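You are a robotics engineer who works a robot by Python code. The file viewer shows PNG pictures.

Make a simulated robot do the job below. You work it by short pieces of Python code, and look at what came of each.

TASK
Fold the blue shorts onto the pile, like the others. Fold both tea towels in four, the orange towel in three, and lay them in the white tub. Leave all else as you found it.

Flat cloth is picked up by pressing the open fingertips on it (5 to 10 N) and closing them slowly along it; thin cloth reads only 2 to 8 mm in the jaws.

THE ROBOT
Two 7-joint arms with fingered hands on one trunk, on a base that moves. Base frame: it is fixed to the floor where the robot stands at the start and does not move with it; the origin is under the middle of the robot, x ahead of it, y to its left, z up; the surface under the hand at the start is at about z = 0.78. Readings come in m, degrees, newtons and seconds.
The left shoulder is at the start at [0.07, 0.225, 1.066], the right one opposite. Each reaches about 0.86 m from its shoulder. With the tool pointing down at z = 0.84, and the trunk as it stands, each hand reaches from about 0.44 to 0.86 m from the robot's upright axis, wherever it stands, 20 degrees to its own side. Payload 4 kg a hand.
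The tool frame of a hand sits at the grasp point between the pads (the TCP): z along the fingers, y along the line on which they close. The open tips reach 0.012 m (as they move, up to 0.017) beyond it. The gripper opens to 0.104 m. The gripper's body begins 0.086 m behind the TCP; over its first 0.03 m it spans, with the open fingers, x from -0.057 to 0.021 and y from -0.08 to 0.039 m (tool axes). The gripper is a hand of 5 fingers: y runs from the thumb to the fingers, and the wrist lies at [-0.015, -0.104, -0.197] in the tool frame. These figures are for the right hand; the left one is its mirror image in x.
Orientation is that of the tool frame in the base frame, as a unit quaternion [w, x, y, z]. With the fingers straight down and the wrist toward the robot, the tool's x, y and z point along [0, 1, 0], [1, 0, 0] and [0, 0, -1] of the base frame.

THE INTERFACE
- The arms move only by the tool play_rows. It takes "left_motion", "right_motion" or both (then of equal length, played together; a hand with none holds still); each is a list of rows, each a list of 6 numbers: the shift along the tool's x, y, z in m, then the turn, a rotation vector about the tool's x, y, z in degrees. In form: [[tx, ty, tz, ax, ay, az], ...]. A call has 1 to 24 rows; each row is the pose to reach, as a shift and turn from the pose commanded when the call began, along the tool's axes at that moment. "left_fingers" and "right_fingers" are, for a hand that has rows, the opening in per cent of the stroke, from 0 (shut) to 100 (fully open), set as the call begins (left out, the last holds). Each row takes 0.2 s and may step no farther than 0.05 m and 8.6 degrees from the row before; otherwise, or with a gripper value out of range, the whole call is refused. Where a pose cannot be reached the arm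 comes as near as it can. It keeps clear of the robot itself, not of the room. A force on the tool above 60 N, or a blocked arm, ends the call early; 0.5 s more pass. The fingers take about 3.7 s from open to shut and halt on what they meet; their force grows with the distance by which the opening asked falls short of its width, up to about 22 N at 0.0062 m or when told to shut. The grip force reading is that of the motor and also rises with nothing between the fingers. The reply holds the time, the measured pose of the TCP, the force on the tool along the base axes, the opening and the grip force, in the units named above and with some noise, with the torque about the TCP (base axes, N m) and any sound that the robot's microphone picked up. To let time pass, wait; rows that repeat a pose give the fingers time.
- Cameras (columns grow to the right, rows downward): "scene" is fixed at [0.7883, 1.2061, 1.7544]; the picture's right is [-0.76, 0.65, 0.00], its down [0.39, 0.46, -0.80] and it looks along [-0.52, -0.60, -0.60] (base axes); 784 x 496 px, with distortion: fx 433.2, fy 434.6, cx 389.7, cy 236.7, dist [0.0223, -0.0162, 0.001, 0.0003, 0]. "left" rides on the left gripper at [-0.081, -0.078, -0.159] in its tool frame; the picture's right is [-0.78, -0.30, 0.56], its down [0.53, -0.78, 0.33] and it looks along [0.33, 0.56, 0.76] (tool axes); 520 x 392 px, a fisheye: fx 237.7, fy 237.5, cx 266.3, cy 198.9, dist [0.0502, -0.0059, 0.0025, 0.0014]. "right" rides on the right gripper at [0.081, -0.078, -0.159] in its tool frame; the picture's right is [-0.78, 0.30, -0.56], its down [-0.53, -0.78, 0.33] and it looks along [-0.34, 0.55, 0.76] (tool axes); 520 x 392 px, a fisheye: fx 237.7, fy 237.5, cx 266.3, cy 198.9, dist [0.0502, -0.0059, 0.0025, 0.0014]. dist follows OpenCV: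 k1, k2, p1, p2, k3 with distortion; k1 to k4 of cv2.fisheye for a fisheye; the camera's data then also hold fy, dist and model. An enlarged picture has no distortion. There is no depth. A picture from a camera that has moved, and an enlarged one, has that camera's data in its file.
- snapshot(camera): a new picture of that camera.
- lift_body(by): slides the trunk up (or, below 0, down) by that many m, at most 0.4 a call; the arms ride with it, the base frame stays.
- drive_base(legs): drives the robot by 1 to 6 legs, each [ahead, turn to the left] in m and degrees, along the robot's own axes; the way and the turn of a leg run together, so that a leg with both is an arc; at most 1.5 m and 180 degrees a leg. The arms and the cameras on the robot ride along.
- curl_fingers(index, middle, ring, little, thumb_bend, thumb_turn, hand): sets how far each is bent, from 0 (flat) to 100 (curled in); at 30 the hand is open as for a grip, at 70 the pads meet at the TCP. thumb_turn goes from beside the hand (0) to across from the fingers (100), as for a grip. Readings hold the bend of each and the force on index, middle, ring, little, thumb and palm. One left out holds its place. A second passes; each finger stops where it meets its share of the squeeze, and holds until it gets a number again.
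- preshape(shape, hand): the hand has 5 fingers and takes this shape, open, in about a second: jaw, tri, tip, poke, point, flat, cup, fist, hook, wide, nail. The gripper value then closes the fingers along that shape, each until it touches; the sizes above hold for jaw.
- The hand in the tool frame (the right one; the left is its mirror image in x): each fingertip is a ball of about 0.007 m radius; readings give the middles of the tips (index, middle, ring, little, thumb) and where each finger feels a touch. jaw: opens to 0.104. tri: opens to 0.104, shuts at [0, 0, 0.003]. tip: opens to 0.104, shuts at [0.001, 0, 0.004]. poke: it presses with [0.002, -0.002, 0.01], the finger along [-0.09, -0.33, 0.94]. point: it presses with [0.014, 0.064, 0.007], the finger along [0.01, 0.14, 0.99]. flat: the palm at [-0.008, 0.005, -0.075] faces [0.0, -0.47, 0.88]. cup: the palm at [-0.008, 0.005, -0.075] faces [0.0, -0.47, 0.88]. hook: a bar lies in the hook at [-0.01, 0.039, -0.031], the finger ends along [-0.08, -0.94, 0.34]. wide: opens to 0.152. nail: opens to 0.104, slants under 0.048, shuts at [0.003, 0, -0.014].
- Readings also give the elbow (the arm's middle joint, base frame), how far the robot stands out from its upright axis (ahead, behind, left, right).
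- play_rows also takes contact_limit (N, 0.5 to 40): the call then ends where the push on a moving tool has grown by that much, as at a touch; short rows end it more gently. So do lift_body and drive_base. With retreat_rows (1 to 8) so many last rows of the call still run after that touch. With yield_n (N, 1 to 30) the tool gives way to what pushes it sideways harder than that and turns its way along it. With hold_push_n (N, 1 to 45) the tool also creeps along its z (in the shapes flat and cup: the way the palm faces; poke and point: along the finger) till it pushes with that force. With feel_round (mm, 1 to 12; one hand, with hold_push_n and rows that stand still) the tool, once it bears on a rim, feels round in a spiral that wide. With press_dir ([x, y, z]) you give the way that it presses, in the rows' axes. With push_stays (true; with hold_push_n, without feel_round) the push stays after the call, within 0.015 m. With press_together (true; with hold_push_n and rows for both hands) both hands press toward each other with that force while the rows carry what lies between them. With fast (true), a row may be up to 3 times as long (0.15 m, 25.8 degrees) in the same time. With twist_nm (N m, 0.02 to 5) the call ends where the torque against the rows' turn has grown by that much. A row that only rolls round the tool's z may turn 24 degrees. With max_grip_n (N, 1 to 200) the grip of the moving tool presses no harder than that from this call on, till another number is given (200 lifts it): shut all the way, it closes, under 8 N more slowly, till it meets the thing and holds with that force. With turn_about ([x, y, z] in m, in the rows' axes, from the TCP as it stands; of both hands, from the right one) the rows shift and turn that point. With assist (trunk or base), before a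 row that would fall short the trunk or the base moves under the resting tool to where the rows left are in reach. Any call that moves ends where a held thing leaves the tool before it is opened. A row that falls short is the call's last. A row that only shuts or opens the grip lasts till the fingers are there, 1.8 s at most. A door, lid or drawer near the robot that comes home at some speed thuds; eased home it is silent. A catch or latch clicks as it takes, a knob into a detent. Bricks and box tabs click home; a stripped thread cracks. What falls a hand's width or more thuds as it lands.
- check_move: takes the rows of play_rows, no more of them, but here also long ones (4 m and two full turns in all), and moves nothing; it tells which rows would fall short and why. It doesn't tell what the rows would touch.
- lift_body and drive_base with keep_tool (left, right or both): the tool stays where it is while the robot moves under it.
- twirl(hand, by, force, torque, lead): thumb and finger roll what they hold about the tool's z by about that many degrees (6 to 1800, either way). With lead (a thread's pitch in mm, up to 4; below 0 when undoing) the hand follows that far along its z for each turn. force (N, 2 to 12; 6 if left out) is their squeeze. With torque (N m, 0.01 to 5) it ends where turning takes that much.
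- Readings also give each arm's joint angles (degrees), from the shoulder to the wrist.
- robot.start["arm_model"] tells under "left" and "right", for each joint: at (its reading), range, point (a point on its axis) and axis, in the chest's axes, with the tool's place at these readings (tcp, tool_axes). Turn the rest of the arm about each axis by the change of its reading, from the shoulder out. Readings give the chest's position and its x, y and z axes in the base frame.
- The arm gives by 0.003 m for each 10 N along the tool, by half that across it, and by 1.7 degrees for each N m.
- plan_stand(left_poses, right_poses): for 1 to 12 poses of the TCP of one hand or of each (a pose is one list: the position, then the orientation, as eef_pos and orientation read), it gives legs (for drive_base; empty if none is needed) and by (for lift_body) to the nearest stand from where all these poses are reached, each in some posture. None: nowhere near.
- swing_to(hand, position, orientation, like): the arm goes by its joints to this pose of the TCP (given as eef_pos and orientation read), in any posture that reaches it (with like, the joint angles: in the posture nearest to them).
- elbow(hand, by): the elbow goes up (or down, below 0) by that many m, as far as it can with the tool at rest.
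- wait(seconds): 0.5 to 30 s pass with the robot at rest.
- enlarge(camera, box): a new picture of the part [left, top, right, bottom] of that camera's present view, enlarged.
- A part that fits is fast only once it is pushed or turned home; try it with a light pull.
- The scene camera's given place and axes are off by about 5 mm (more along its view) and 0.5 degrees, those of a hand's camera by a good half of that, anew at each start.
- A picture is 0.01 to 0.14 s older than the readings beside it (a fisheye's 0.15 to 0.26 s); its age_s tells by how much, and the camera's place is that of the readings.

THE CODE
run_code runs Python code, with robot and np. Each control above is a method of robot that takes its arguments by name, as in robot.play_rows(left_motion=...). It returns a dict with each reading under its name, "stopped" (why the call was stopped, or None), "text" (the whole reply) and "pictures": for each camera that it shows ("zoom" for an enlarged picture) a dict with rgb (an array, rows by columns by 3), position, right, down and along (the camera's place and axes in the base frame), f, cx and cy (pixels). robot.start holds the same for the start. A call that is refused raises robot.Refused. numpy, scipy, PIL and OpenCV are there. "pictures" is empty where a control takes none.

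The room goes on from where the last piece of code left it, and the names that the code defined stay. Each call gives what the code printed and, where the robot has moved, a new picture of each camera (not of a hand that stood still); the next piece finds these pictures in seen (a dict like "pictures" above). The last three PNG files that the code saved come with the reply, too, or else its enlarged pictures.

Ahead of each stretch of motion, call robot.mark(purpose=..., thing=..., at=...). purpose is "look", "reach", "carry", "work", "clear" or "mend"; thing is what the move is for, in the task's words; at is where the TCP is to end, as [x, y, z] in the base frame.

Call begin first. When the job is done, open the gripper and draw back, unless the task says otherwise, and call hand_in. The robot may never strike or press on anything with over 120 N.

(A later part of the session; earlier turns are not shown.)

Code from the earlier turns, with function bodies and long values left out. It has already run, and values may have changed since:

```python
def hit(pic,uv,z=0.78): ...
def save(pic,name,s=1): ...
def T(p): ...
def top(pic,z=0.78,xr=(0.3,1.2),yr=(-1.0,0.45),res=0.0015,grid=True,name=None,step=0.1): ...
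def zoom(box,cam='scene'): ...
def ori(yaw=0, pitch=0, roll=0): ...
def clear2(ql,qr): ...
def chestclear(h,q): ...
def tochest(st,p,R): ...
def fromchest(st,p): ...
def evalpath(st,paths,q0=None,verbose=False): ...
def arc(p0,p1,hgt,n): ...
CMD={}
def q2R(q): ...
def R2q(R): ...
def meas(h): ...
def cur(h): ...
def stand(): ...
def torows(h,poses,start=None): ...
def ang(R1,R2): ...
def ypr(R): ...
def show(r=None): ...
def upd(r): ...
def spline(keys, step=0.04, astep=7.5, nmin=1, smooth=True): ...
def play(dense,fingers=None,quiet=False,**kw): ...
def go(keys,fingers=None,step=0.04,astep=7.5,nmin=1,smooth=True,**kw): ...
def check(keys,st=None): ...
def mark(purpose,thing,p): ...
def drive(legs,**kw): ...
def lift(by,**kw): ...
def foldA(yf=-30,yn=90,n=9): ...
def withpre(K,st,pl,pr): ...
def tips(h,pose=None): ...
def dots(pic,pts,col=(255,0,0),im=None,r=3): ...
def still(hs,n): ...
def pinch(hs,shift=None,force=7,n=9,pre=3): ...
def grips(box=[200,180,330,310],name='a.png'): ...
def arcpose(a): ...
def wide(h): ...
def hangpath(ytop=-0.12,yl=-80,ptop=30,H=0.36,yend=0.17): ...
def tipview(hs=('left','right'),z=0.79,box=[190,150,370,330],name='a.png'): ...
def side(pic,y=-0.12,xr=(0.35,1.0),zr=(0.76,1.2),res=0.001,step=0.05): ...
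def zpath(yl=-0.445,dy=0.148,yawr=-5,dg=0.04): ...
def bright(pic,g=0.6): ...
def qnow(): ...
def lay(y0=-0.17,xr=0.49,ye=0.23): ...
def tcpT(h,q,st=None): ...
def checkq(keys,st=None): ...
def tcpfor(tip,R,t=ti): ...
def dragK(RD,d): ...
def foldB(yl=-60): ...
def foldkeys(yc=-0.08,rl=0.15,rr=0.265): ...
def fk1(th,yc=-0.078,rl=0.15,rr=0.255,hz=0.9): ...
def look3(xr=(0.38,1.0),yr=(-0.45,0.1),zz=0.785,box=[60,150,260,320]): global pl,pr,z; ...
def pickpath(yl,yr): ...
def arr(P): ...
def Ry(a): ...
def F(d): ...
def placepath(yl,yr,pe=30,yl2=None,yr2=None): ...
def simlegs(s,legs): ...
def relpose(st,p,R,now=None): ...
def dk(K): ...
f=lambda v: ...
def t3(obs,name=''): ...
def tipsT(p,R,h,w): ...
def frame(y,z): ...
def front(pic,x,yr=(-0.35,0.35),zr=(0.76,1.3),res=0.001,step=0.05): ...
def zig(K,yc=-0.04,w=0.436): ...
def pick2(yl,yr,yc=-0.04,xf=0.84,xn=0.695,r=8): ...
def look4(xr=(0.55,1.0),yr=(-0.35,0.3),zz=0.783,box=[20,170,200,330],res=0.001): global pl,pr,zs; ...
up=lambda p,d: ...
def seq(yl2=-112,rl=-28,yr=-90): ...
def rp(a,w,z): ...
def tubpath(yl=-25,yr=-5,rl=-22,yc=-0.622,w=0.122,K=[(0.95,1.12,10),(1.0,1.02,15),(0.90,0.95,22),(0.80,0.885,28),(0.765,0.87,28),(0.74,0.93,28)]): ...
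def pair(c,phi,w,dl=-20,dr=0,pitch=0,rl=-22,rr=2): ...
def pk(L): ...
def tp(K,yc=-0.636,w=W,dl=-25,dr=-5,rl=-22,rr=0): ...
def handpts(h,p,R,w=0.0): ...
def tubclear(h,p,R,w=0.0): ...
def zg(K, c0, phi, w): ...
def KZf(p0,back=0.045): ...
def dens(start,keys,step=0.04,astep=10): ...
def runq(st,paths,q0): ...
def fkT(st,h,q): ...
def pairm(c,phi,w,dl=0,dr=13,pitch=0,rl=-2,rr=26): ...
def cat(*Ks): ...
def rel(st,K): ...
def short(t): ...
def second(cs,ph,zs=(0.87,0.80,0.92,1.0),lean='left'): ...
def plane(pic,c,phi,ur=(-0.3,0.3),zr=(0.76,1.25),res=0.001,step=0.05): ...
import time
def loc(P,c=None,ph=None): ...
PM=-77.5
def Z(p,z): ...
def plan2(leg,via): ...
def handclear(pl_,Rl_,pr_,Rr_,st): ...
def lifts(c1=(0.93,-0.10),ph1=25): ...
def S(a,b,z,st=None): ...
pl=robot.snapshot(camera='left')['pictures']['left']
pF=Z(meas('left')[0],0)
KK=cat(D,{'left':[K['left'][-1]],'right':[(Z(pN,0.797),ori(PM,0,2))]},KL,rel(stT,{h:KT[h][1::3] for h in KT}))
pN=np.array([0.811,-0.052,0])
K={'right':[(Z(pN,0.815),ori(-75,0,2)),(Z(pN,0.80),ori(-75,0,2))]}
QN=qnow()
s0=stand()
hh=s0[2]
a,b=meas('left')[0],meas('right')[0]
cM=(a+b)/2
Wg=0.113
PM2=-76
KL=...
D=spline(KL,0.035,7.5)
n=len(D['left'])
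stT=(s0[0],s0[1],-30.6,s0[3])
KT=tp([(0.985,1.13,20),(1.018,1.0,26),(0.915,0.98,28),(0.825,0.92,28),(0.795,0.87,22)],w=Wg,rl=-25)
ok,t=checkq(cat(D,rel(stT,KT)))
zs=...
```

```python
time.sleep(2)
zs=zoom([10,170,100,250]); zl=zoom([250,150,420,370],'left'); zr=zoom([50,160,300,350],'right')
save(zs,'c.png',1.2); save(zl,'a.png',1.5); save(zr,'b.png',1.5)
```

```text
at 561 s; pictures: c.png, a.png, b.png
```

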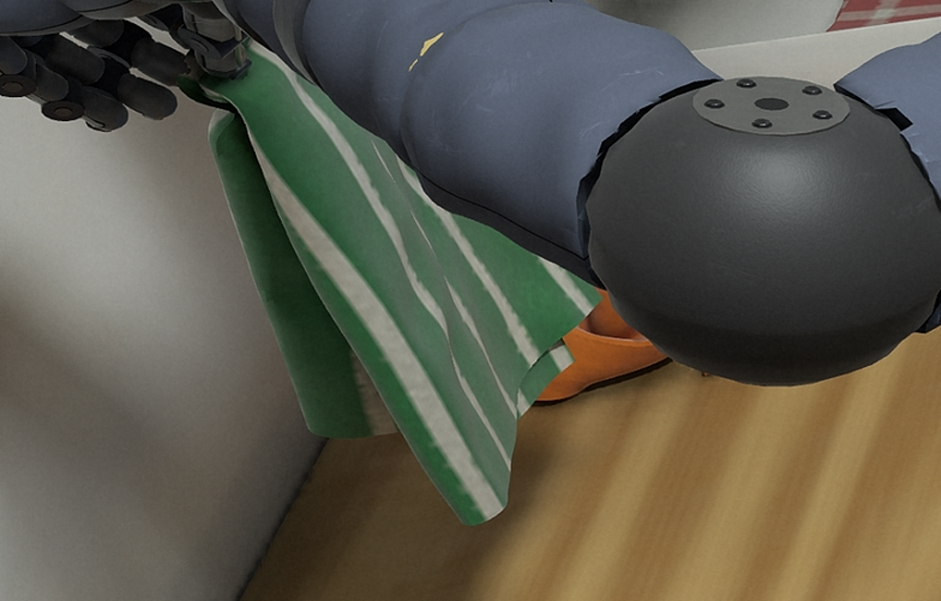

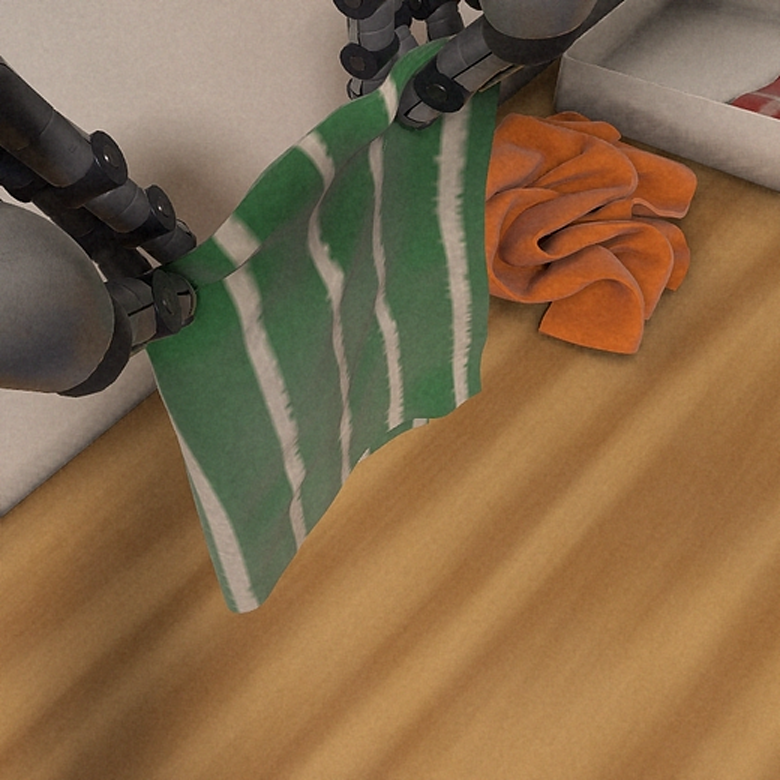

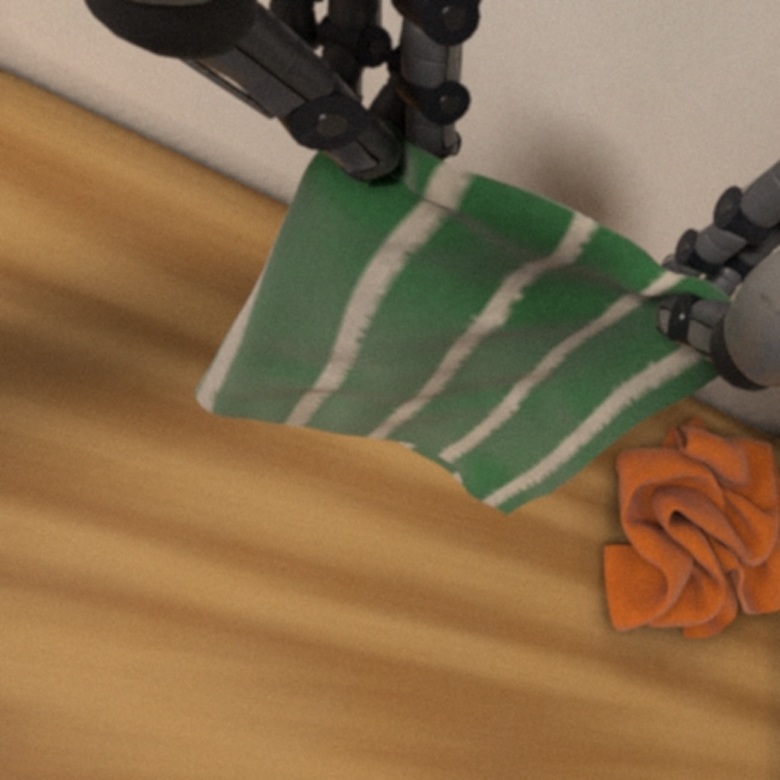

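```python
t3([(zl,(243,612),1.5),(zr,(205,408),1.5),(zs,(478,524),1.2)],'near half, fold corner')
t3([(zl,(480,392),1.5),(zr,(507,513),1.5)],'near half, edge corner')
t3([(zl,(395,425),1.5),(zr,(447,460),1.5),(zs,(535,360),1.2)],'near half stripe 3 end')
for z in (0.90,0.91,0.92): print(T(hit(zs,(315/1.2,435/1.2),z)).round(3))
for x,z,p in [(0.85,0.86,25),(0.84,0.85,22),(0.83,0.845,20),(0.83,0.85,22)]:
    K=tp([(x,z,p)],w=Wg,rl=-25); print(x,z,p,[tubclear(h,*K[h][0],0.02) for h in K])
```

```text
near half, fold corner [0.9366 0.0208 0.9022] [0.0015 0.0008 0.0014]
near half, edge corner [ 0.9214 -0.1373  0.9281] [0.002 0.002]
near half stripe 3 end [ 0.9425 -0.0996  0.9093] [0.0006 0.0028 0.0025]
[ 1.025 -0.08   0.9  ]
[ 1.016 -0.063  0.91 ]
[ 1.007 -0.045  0.92 ]
0.85 0.86 25 [(np.float64(0.0155), 'left', 3), (np.float64(0.023), 'right', 7)]
0.84 0.85 22 [(np.float64(0.0095), 'left', 3), (np.float64(0.0164), 'right', 7)]
0.83 0.845 20 [(np.float64(0.0072), 'left', 3), (np.float64(0.0142), 'right', 7)]
0.83 0.85 22 [(np.float64(0.0095), 'left', 3), (np.float64(0.0164), 'right', 7)]
at 561 s; pictures: none, as the robot has not moved
```

```python
mark('carry','green tea towel',(1.03,-0.69,1.0))
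drive([(0,-30.6-stand()[2])])
s0=stand(); QN=qnow()
KA=cat(pk([pair((0.96,-0.47,1.13),-12,Wg,-25,-5,19,-25,0)]),tp([(0.985,1.12,20),(1.0,1.06,23),(1.03,1.0,26)],yc=-0.634,w=Wg,rl=-25))
KB=tp([(0.975,0.988,27),(0.935,0.957,27),(0.89,0.912,27),(0.85,0.877,25),(0.826,0.854,22)],yc=-0.634,w=Wg,rl=-25)
D=spline(KA,0.03,6); print(len(D['left']),F(evalpath(s0,D)))
ok,t=checkq(cat(D,KB)); print(ok,t)
```

```text
left p [ 0.9448 -0.2576  1.1239] ypr [-47.3  18.  -25.1] F [ 1.8 -0.6 -2.3] w 0.0 gf 22.1 ff [0.0, 0.0, 0.0, 0.0, 0.0, 0.1] q [118, 61, -101, 110, 94, -39, 42] elb [0.84 0.22 1.21]
right p [ 0.899  -0.3616  1.1224] ypr [-27.7  18.2  -0.2] F [-0.6 -1.3  1.3] w 0.0 gf 22.2 ff [0.0, 0.0, 0.0, 0.0, 0.1, 0.0] q [120, 15, -98, 99, 64, -78, 86] elb [ 0.54 -0.53  1.29]
stand [  0.384  -0.099 -30.75    1.127] t 563.0
16 {'err': 0.0002, 'arms': 0.017, 'chest': 0.053, 'margin': 22.0, 'elb_y': -0.6, 'elb_z': 1.07}
True
at 563 s; pictures: scene, right, left
```

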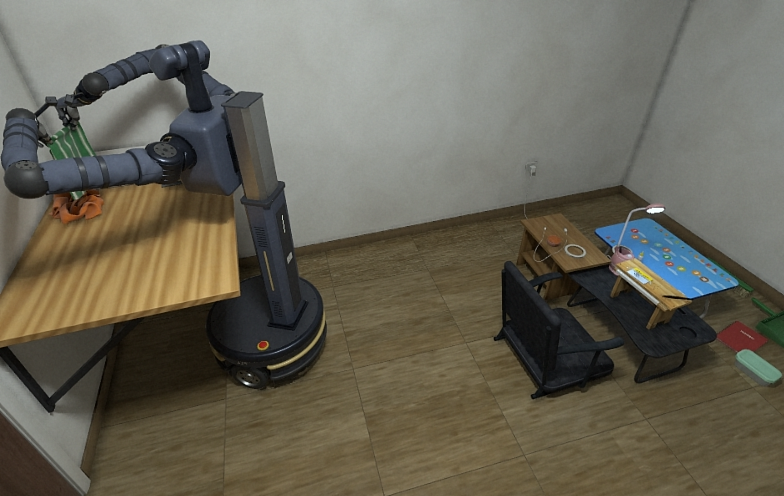

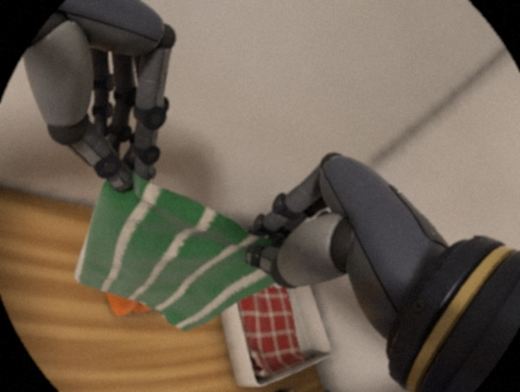

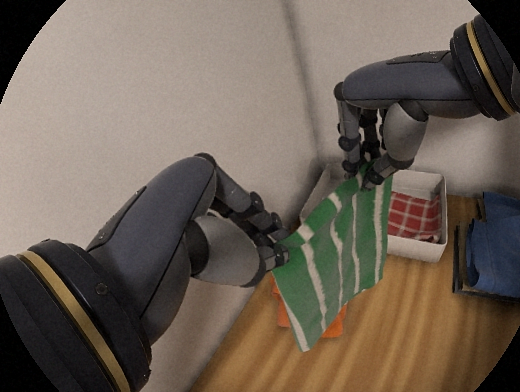

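```python
D1=spline({h:KA[h][:2] for h in KA},0.03,6); 
D=spline(KA,0.022,6); print(len(D['left']))
play(D)
zs=zoom([40,120,170,205]); save(zs,'c.png',1.2)
zl=zoom([250,150,480,392],'left'); zr=zoom([40,150,300,392],'right'); save(np.hstack([zl['rgb'],zr['rgb']]),'a.png',1.4)
```

```text
22
left p [ 1.0301 -0.5775  0.9998] ypr [-25.2  25.8 -24.6] F [ 1.8 -2.7 -1.7] w 0.0 gf 21.8 ff [0.1, 0.0, 0.1, 0.0, 0.0, 0.1] q [98, 0, -112, 50, 46, -32, 98] elb [ 0.83 -0.12  1.16]
right p [ 1.0295 -0.6914  1.0002] ypr [-5.2 26.2  0. ] F [-0.4 -0.6  1.1] w 0.0 gf 21.9 ff [0.0, 0.1, 0.0, 0.0, 0.0, 0.1] q [87, 16, -74, 26, 102, -34, -30] elb [ 0.57 -0.56  1.12]
stand [  0.384  -0.1   -30.734   1.128] t 570.2
at 571 s; pictures: scene, right, left, c.png, a.png
```

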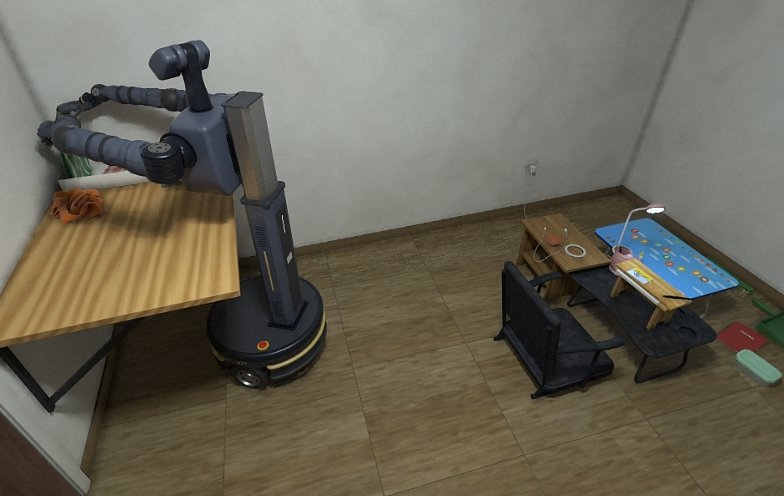

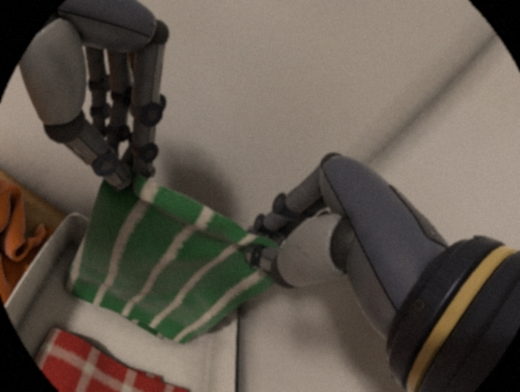

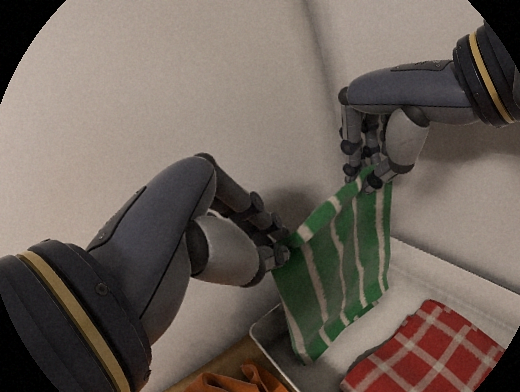

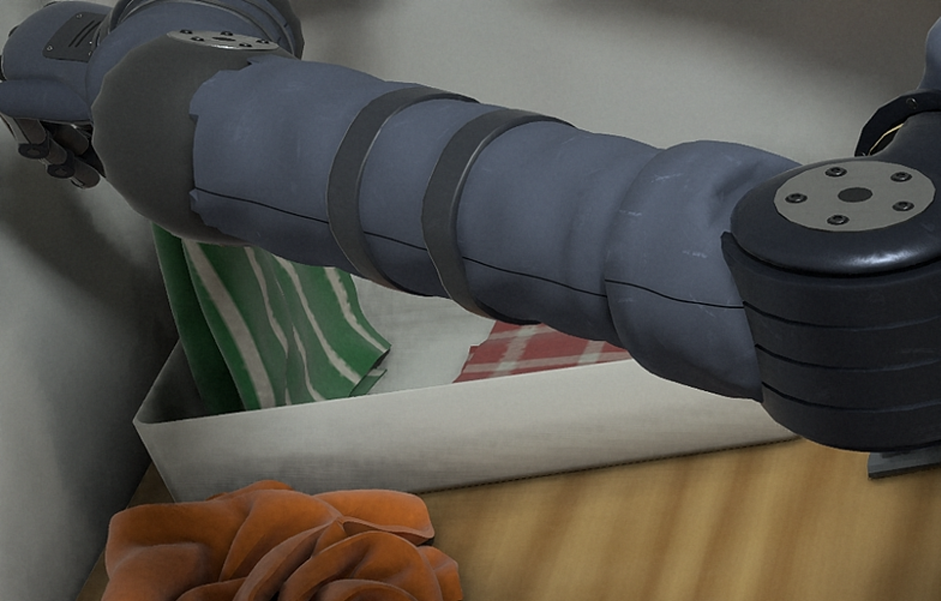

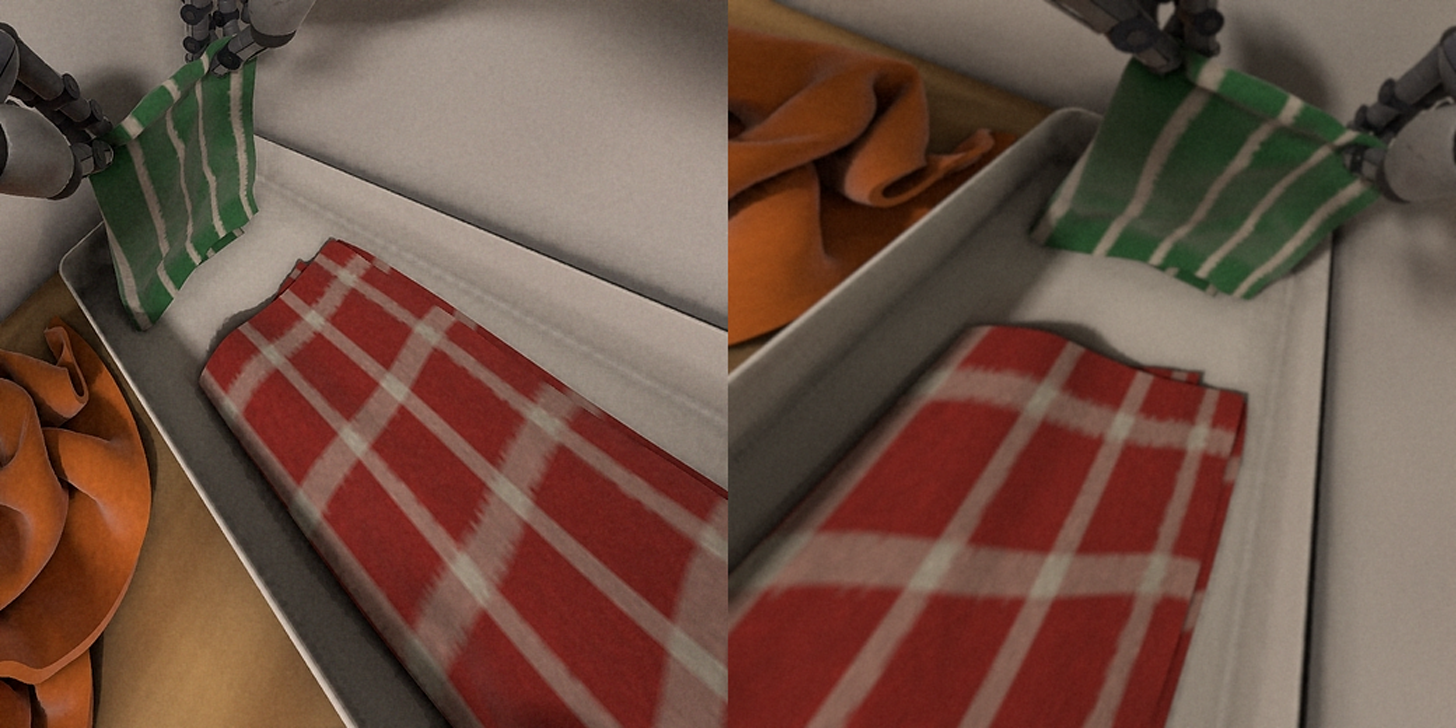

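```python
KB=tp([(0.95,0.995,28)],yc=-0.634,w=Wg,rl=-25)
D=spline(KB,0.04,6); ok,t=checkq(D); print(len(D['left']),ok,t)
if ok:
    play(D)
    zs=zoom([40,120,170,205]); save(zs,'c.png',1.2)
    zl=zoom([230,170,450,392],'left'); zr=zoom([60,170,290,392],'right'); save(np.hstack([zl['rgb'],zr['rgb']]),'a.png',1.4)
```

```text
3 True 
left p [ 0.9496 -0.5778  0.9945] ypr [-25.   27.8 -24.8] F [ 1.1  0.4 -1.7] w 0.0 gf 22.1 ff [0.1, 0.0, 0.0, 0.0, 0.0, 0.0] q [100, 2, -110, 70, 32, -46, 114] elb [ 0.84 -0.11  1.17]
right p [ 0.9498 -0.6904  0.9952] ypr [-5.2 27.9  0.4] F [-0.3 -1.6  1.3] w 0.0 gf 22.5 ff [0.0, 0.1, 0.0, 0.0, 0.0, 0.0] q [90, 40, -90, 64, 93, -25, -4] elb [ 0.46 -0.63  1.12]
stand [  0.384  -0.1   -30.734   1.123] t 573.3
at 574 s; pictures: scene, right, left, c.png, a.png
```

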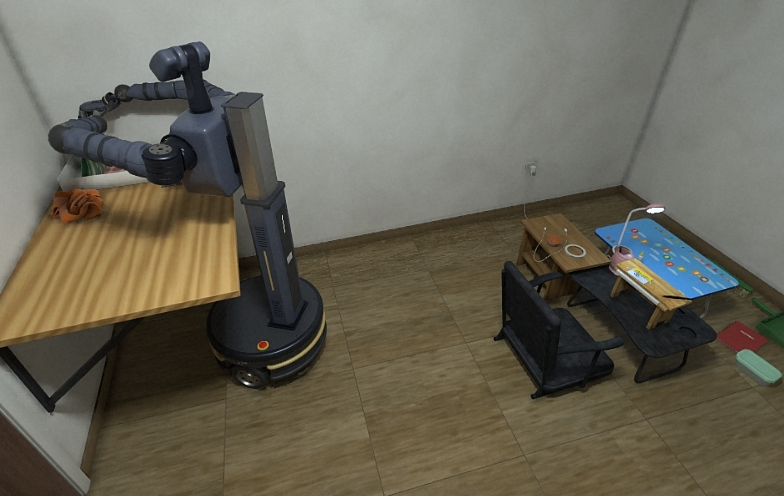

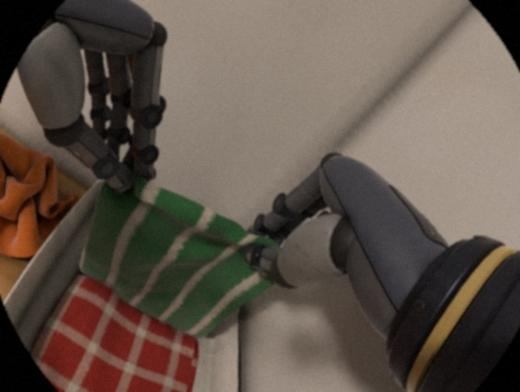

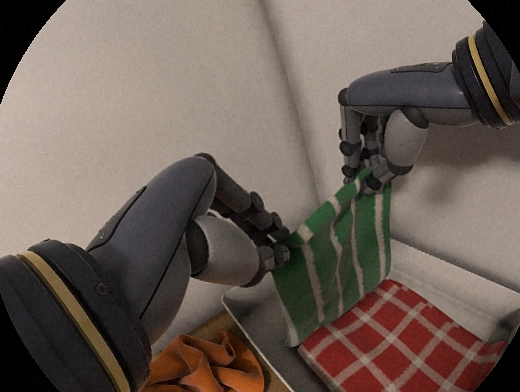

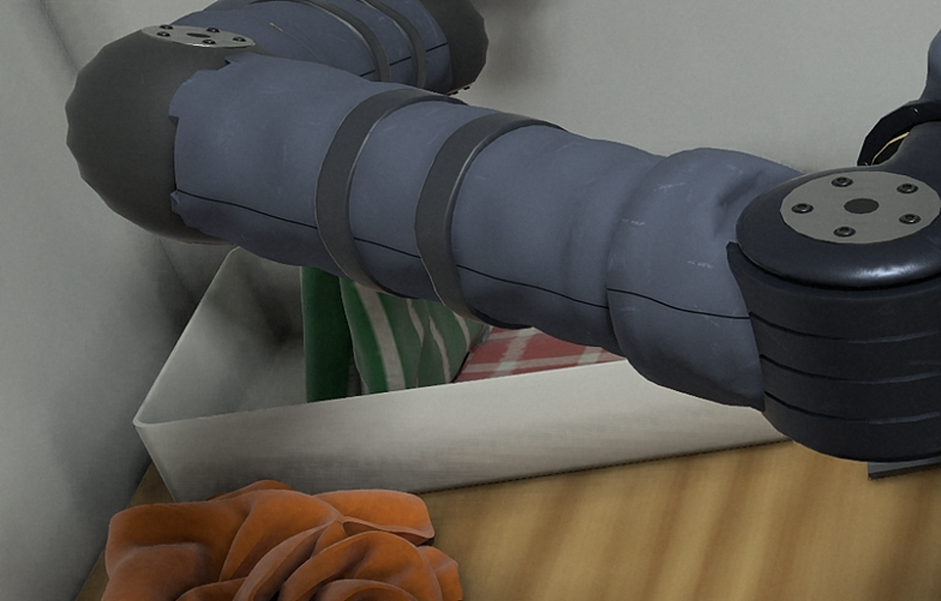

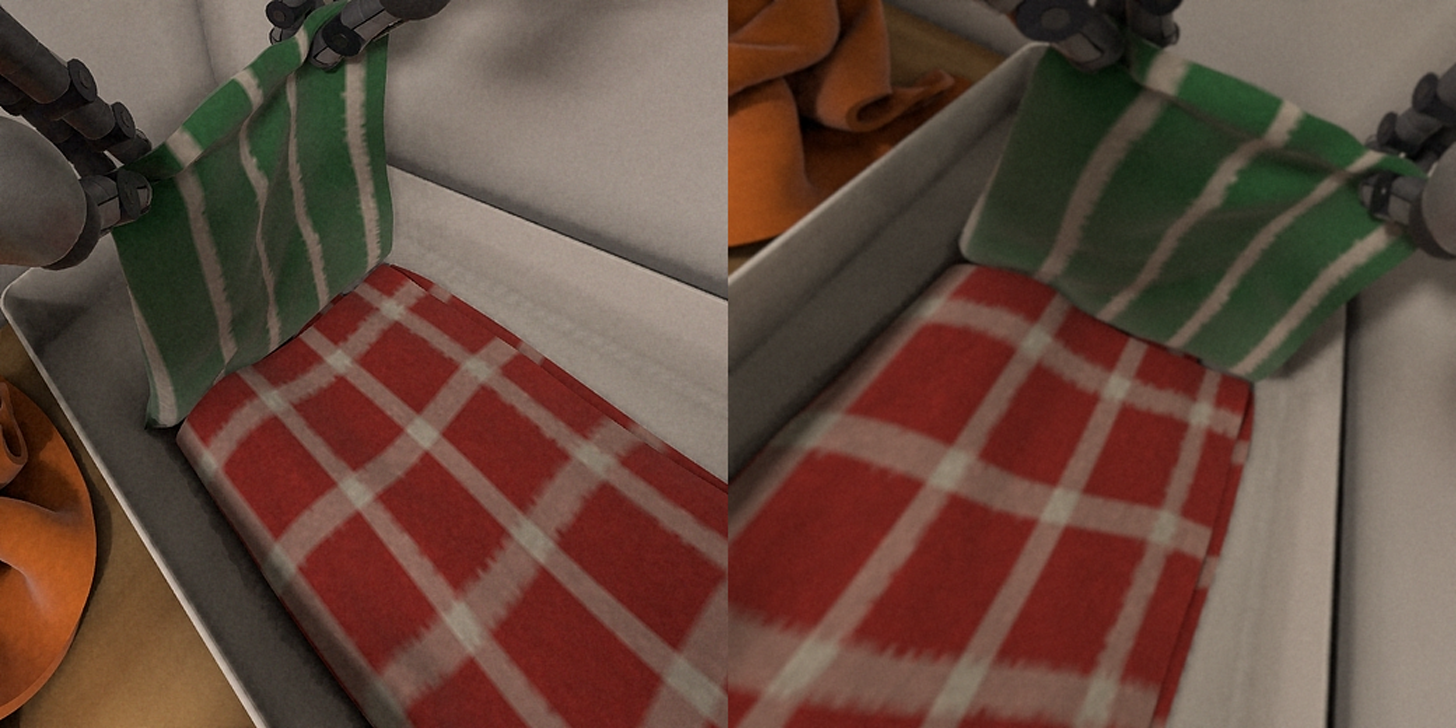

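```python
KB=tp([(0.917,0.957,28),(0.878,0.914,27),(0.843,0.879,25),(0.818,0.855,22)],yc=-0.635,w=Wg,rl=-25)
print([tubclear(h,*KB[h][-1],0.022) for h in KB])
QN=qnow(); s0=stand()
D=spline(KB,0.02,6); ok,t=checkq(D); print(len(D['left']),ok,t,F(evalpath(s0,D)))
if ok:
    r=play(D,quiet=True)
    if not r['stopped']:
        mark('clear','green tea towel',KB['right'][-1][0])
        play(still(['left','right'],2),fingers={'left':20,'right':20})
    zs=zoom([40,120,170,205]); save(zs,'c.png',1.2)
    zl=zoom([230,120,450,340],'left'); zr=zoom([60,120,290,340],'right'); save(np.hstack([zl['rgb'],zr['rgb']]),'a.png',1.4)
```

```text
[(np.float64(0.0141), 'left', 3), (np.float64(0.0201), 'right', 7)]
10 True  {'err': 0.0002, 'arms': 0.02, 'chest': 0.017, 'margin': 17.0, 'elb_y': -0.64, 'elb_z': 0.92}
left p [ 0.8173 -0.5781  0.8548] ypr [-25.1  22.  -24.7] F [ 2.3 -0.3  0.2] w 0.0207 gf 0.1 ff [0.1, 0.0, 0.0, 0.0, 0.1, 0.0] q [75, -3, -98, 77, 11, -64, 115] elb [ 0.81 -0.14  1.04]
right p [ 0.817  -0.6918  0.8556] ypr [-5.  21.8  0. ] F [ 0.9 -0.5  1.1] w 0.0214 gf 0.1 ff [0.0, 0.1, 0.0, 0.0, 0.0, 0.0] q [79, 58, -96, 85, 79, -15, 7] elb [ 0.35 -0.66  1.09]
stand [  0.384  -0.1   -30.734   1.126] t 578.1
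at 578 s; pictures: scene, right, left, c.png, a.png
```

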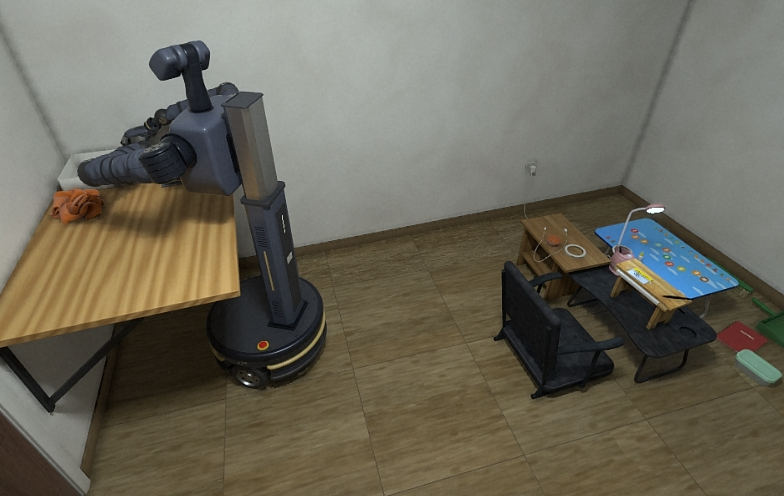

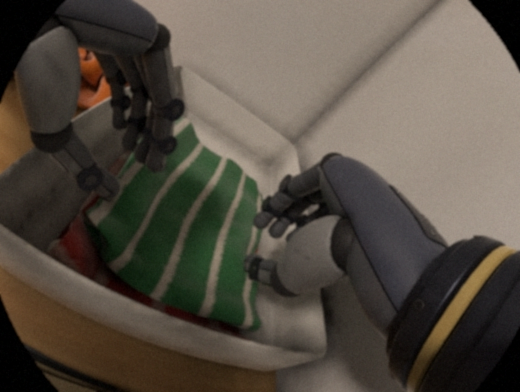

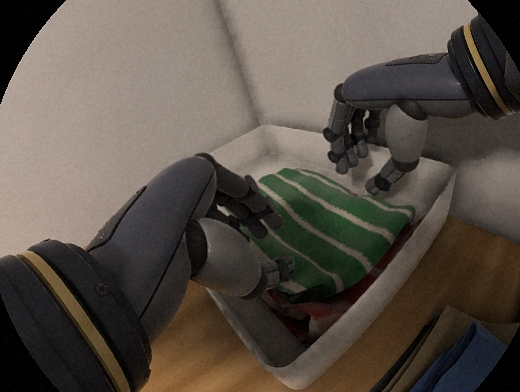

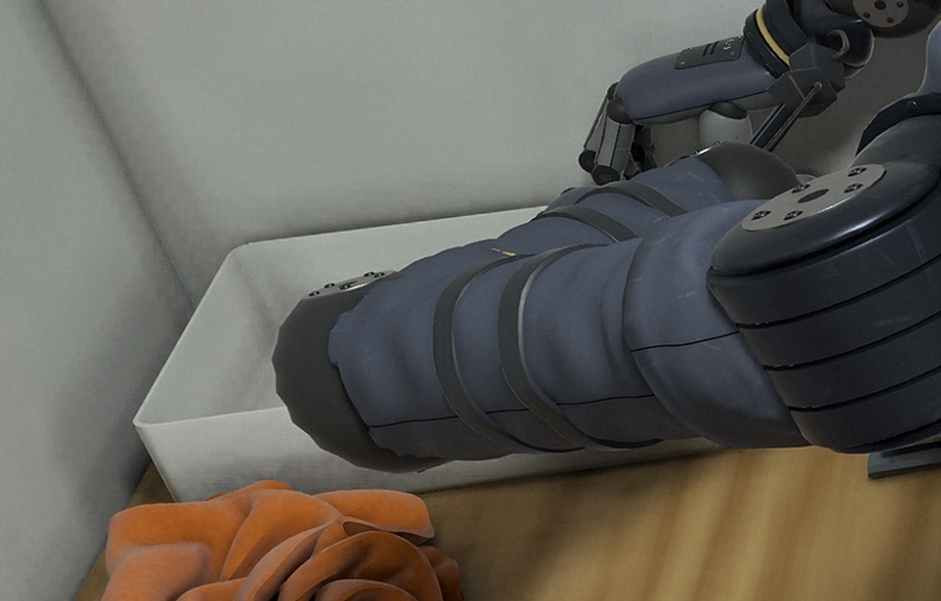

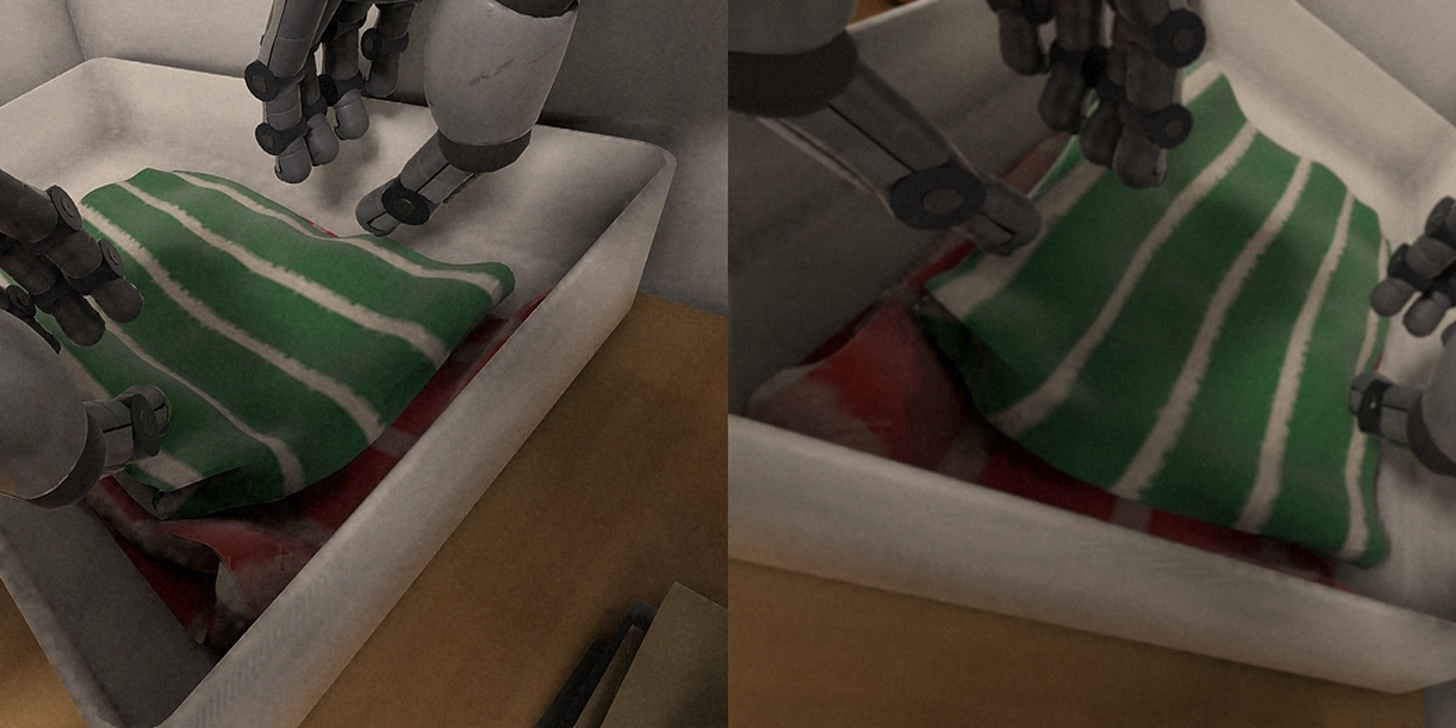

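```python
KC=cat(tp([(0.816,0.89,22),(0.825,0.94,20)],yc=-0.635,w=Wg,rl=-25),{'left':[((0.87,-0.50,1.0),ori(-30,12,-18))],'right':[((0.85,-0.67,1.0),ori(-10,12,2))]})
QN=qnow(); s0=stand()
D=spline(KC,0.035,7); ok,t=checkq(D); print(len(D['left']),ok,t,F(evalpath(s0,D)))
if ok:
    mark('clear','green tea towel',KC['right'][-1][0])
    play(D,fingers={'left':30,'right':30})
    pl=robot.snapshot(camera='left')['pictures']['left']; pr=robot.snapshot(camera='right')['pictures']['right']
    save(np.hstack([top(pl,0.805,(0.68,1.13),(-0.8,-0.25),0.0008,step=0.05),top(pr,0.805,(0.68,1.13),(-0.8,-0.25),0.0008,step=0.05)]),'a.png')
```

```text
6 True  {'err': 0.0001, 'arms': 0.017, 'chest': 0.044, 'margin': 21.0, 'elb_y': -0.66, 'elb_z': 1.02}
left p [ 0.8701 -0.4999  0.9997] ypr [-30.1  12.1 -18. ] F [ 1.9 -2.3 -1.4] w 0.0292 gf 0.1 ff [0.0, 0.0, 0.0, 0.0, 0.0, 0.1] q [90, 12, -84, 90, 43, -71, 88] elb [ 0.87 -0.07  1.12]
right p [ 0.8497 -0.6695  0.9998] ypr [-9.8 12.2  1.9] F [-0.2  0.6  1.1] w 0.0299 gf 0.0 ff [0.0, 0.0, 0.0, 0.1, 0.0, 0.0] q [96, 51, -92, 83, 84, -45, 15] elb [ 0.4  -0.65  1.15]
stand [  0.384  -0.1   -30.734   1.126] t 580.4
at 580 s; pictures: scene, right, left, a.png
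```

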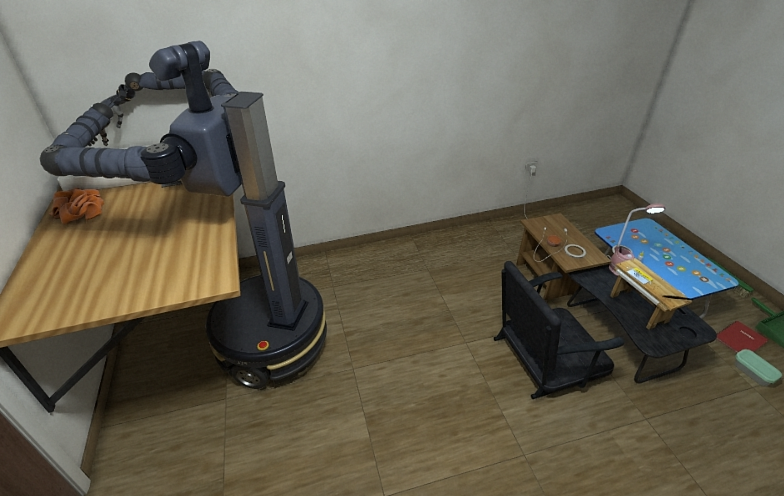

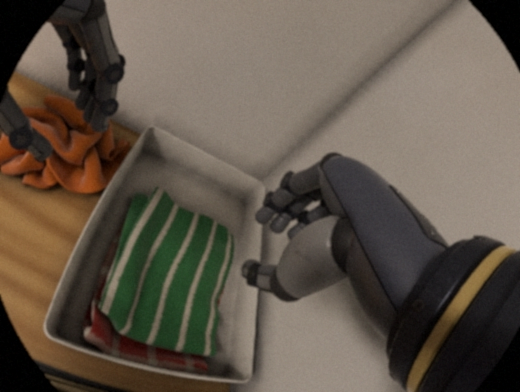

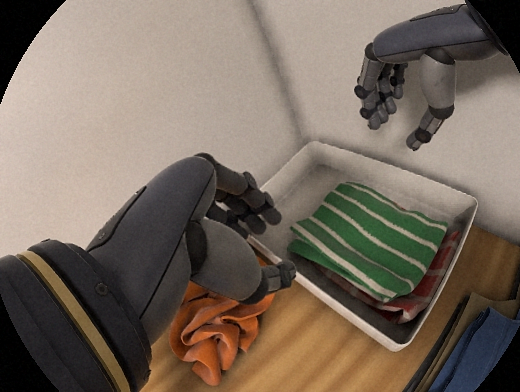

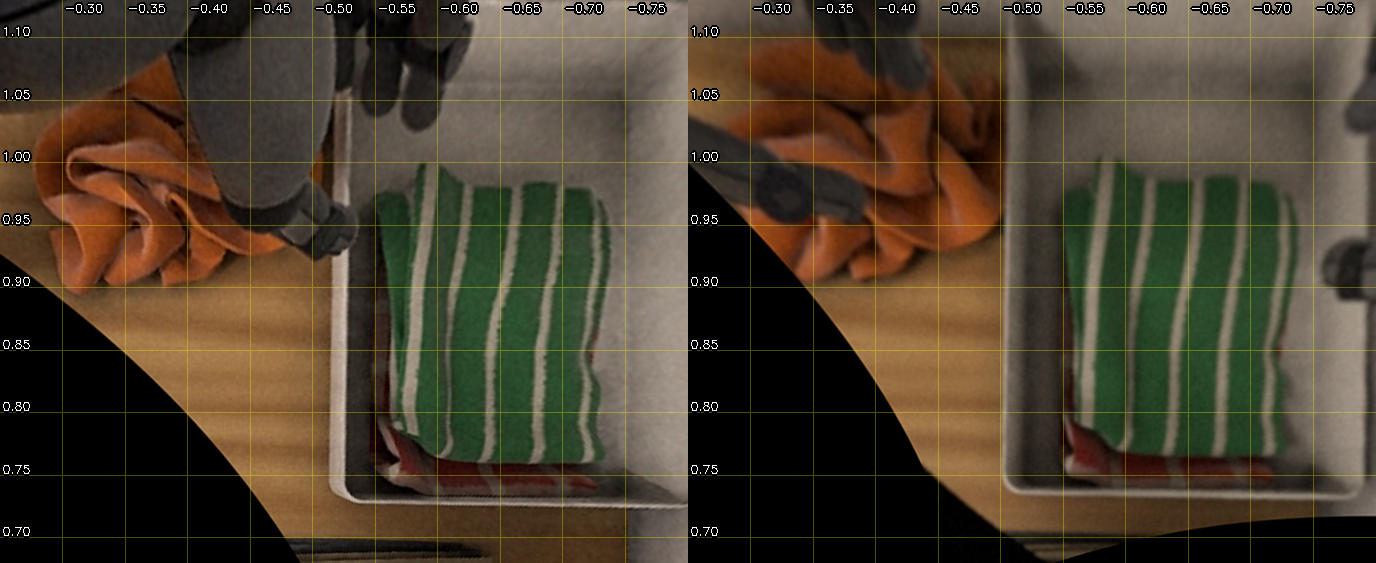

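```python
zl=zoom([280,165,470,335],'left'); zr=zoom([70,175,260,380],'right'); save(np.hstack([zl['rgb'],zr['rgb']]),'a.png',1.5)
zol=zoom([150,260,290,392],'left'); zor=zoom([0,80,150,210],'right'); save(np.hstack([zol['rgb'],zor['rgb']]),'b.png',1.5)
zo=zoom([45,180,110,228]); save(zo,'c.png',1.5)
```

```text
at 580 s; pictures: a.png, b.png, c.png
```

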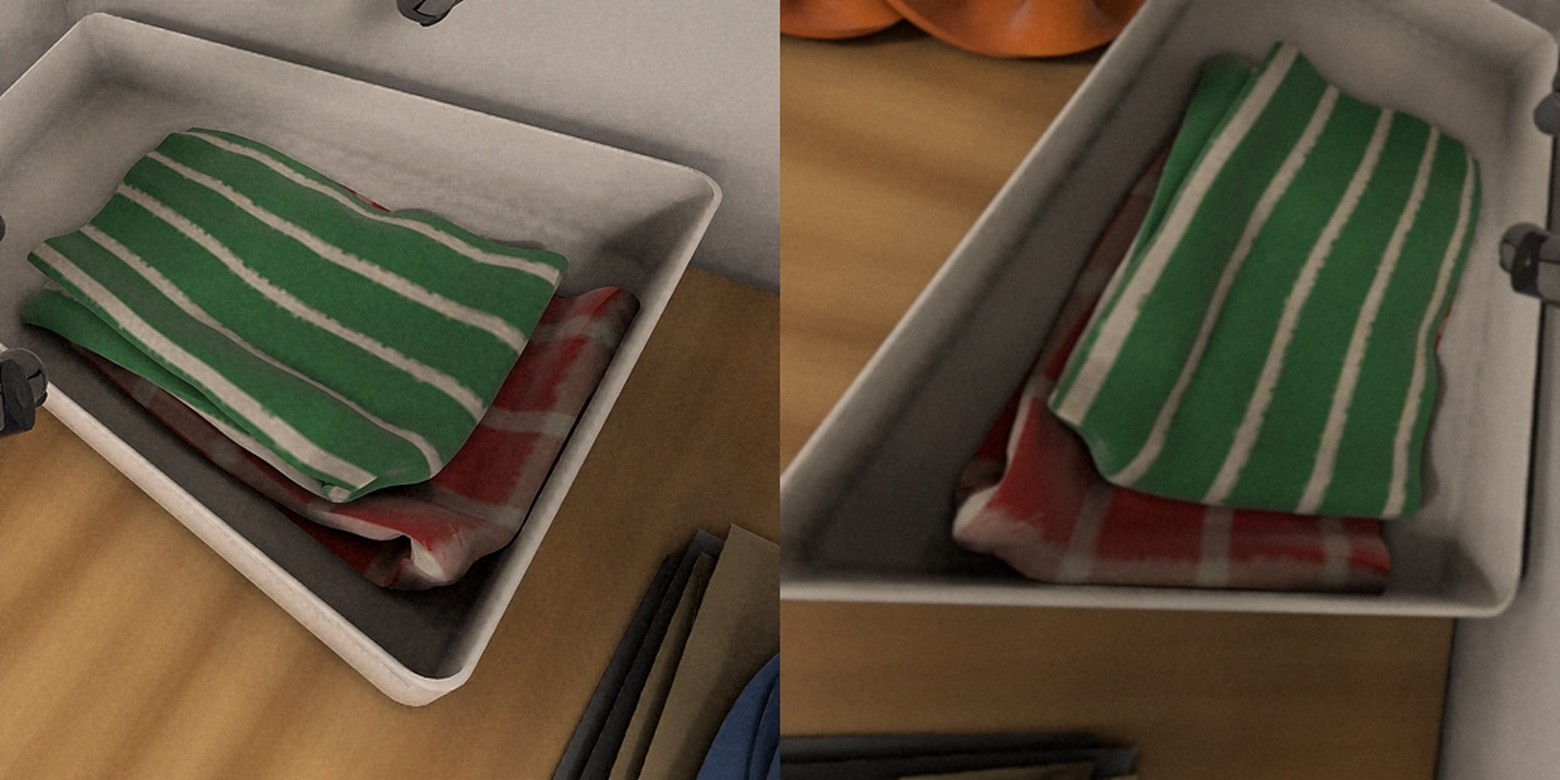

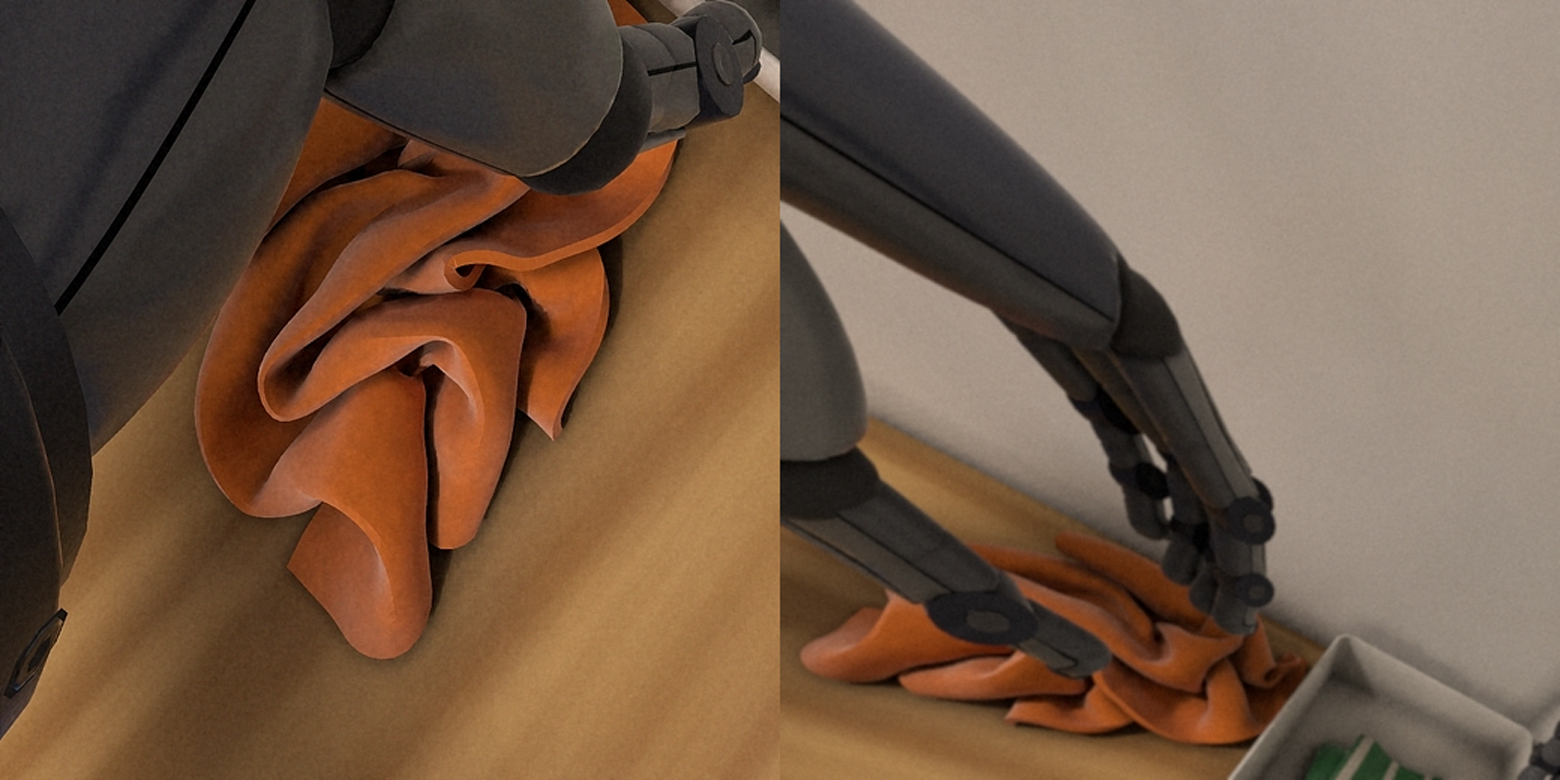

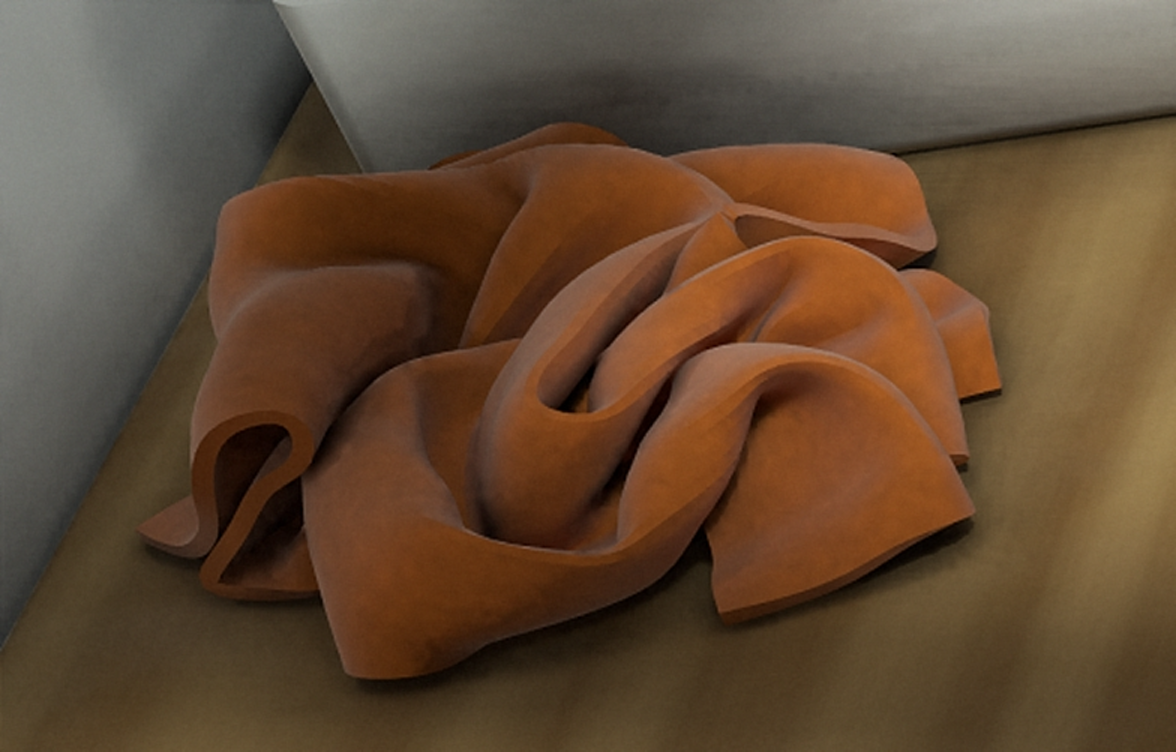

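```python
O1=t3([(zol,(288,567),1.5),(zo,(721,615),1.5)],'O1')
t3([(zol,(385,658),1.5),(zo,(972,513),1.5),(zor,(803-780,655),1.5)],'curl')
t3([(zol,(322,502),1.5),(zo,(706,530),1.5)],'O1 other hem, under fold')
O2=t3([(zol,(555,440),1.5),(zo,(999,390),1.5),(zor,(1007-780,722),1.5)],'O2')
t3([(zol,(455,548),1.5),(zo,(965,460),1.5),(zor,(902-780,683),1.5)],'lobe2')
t3([(zol,(565,405),1.5),(zo,(987,308),1.5)],'O2 upper')
t3([(zol,(250,515),1.5),(zo,(520,555),1.5)],'overhang')
t3([(zol,(380,560),1.5),(zo,(830,368),1.5)],'ridge1')
print(T(hit(zo,(137/1.5,533/1.5),0.79)))
save(np.hstack([top(zol,0.785,(0.86,1.12),(-0.52,-0.24),0.0004,step=0.02),top(zo,0.785,(0.86,1.12),(-0.52,-0.24),0.0004,step=0.02)]),'a.png')
```

```text
O1 [ 0.9519 -0.2802  0.7867] [0.0007 0.0007]
curl [ 0.9028 -0.3     0.7951] [0.0011 0.0067 0.0078]
O1 other hem, under fold [ 0.9542 -0.3038  0.797 ] [0.0007 0.0007]
O2 [ 0.9078 -0.3759  0.7852] [0.0019 0.0026 0.0045]
lobe2 [ 0.9084 -0.3322  0.7916] [0.0011 0.0045 0.0055]
O2 upper [ 0.9043 -0.389   0.8011] [0.0001 0.0001]
overhang [ 0.9778 -0.2819  0.806 ] [0.0095 0.0095]
ridge1 [ 0.9156 -0.3231  0.8242] [0.0048 0.0048]
[ 1.0947 -0.361   0.79  ]
at 580 s; pictures: a.png
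```

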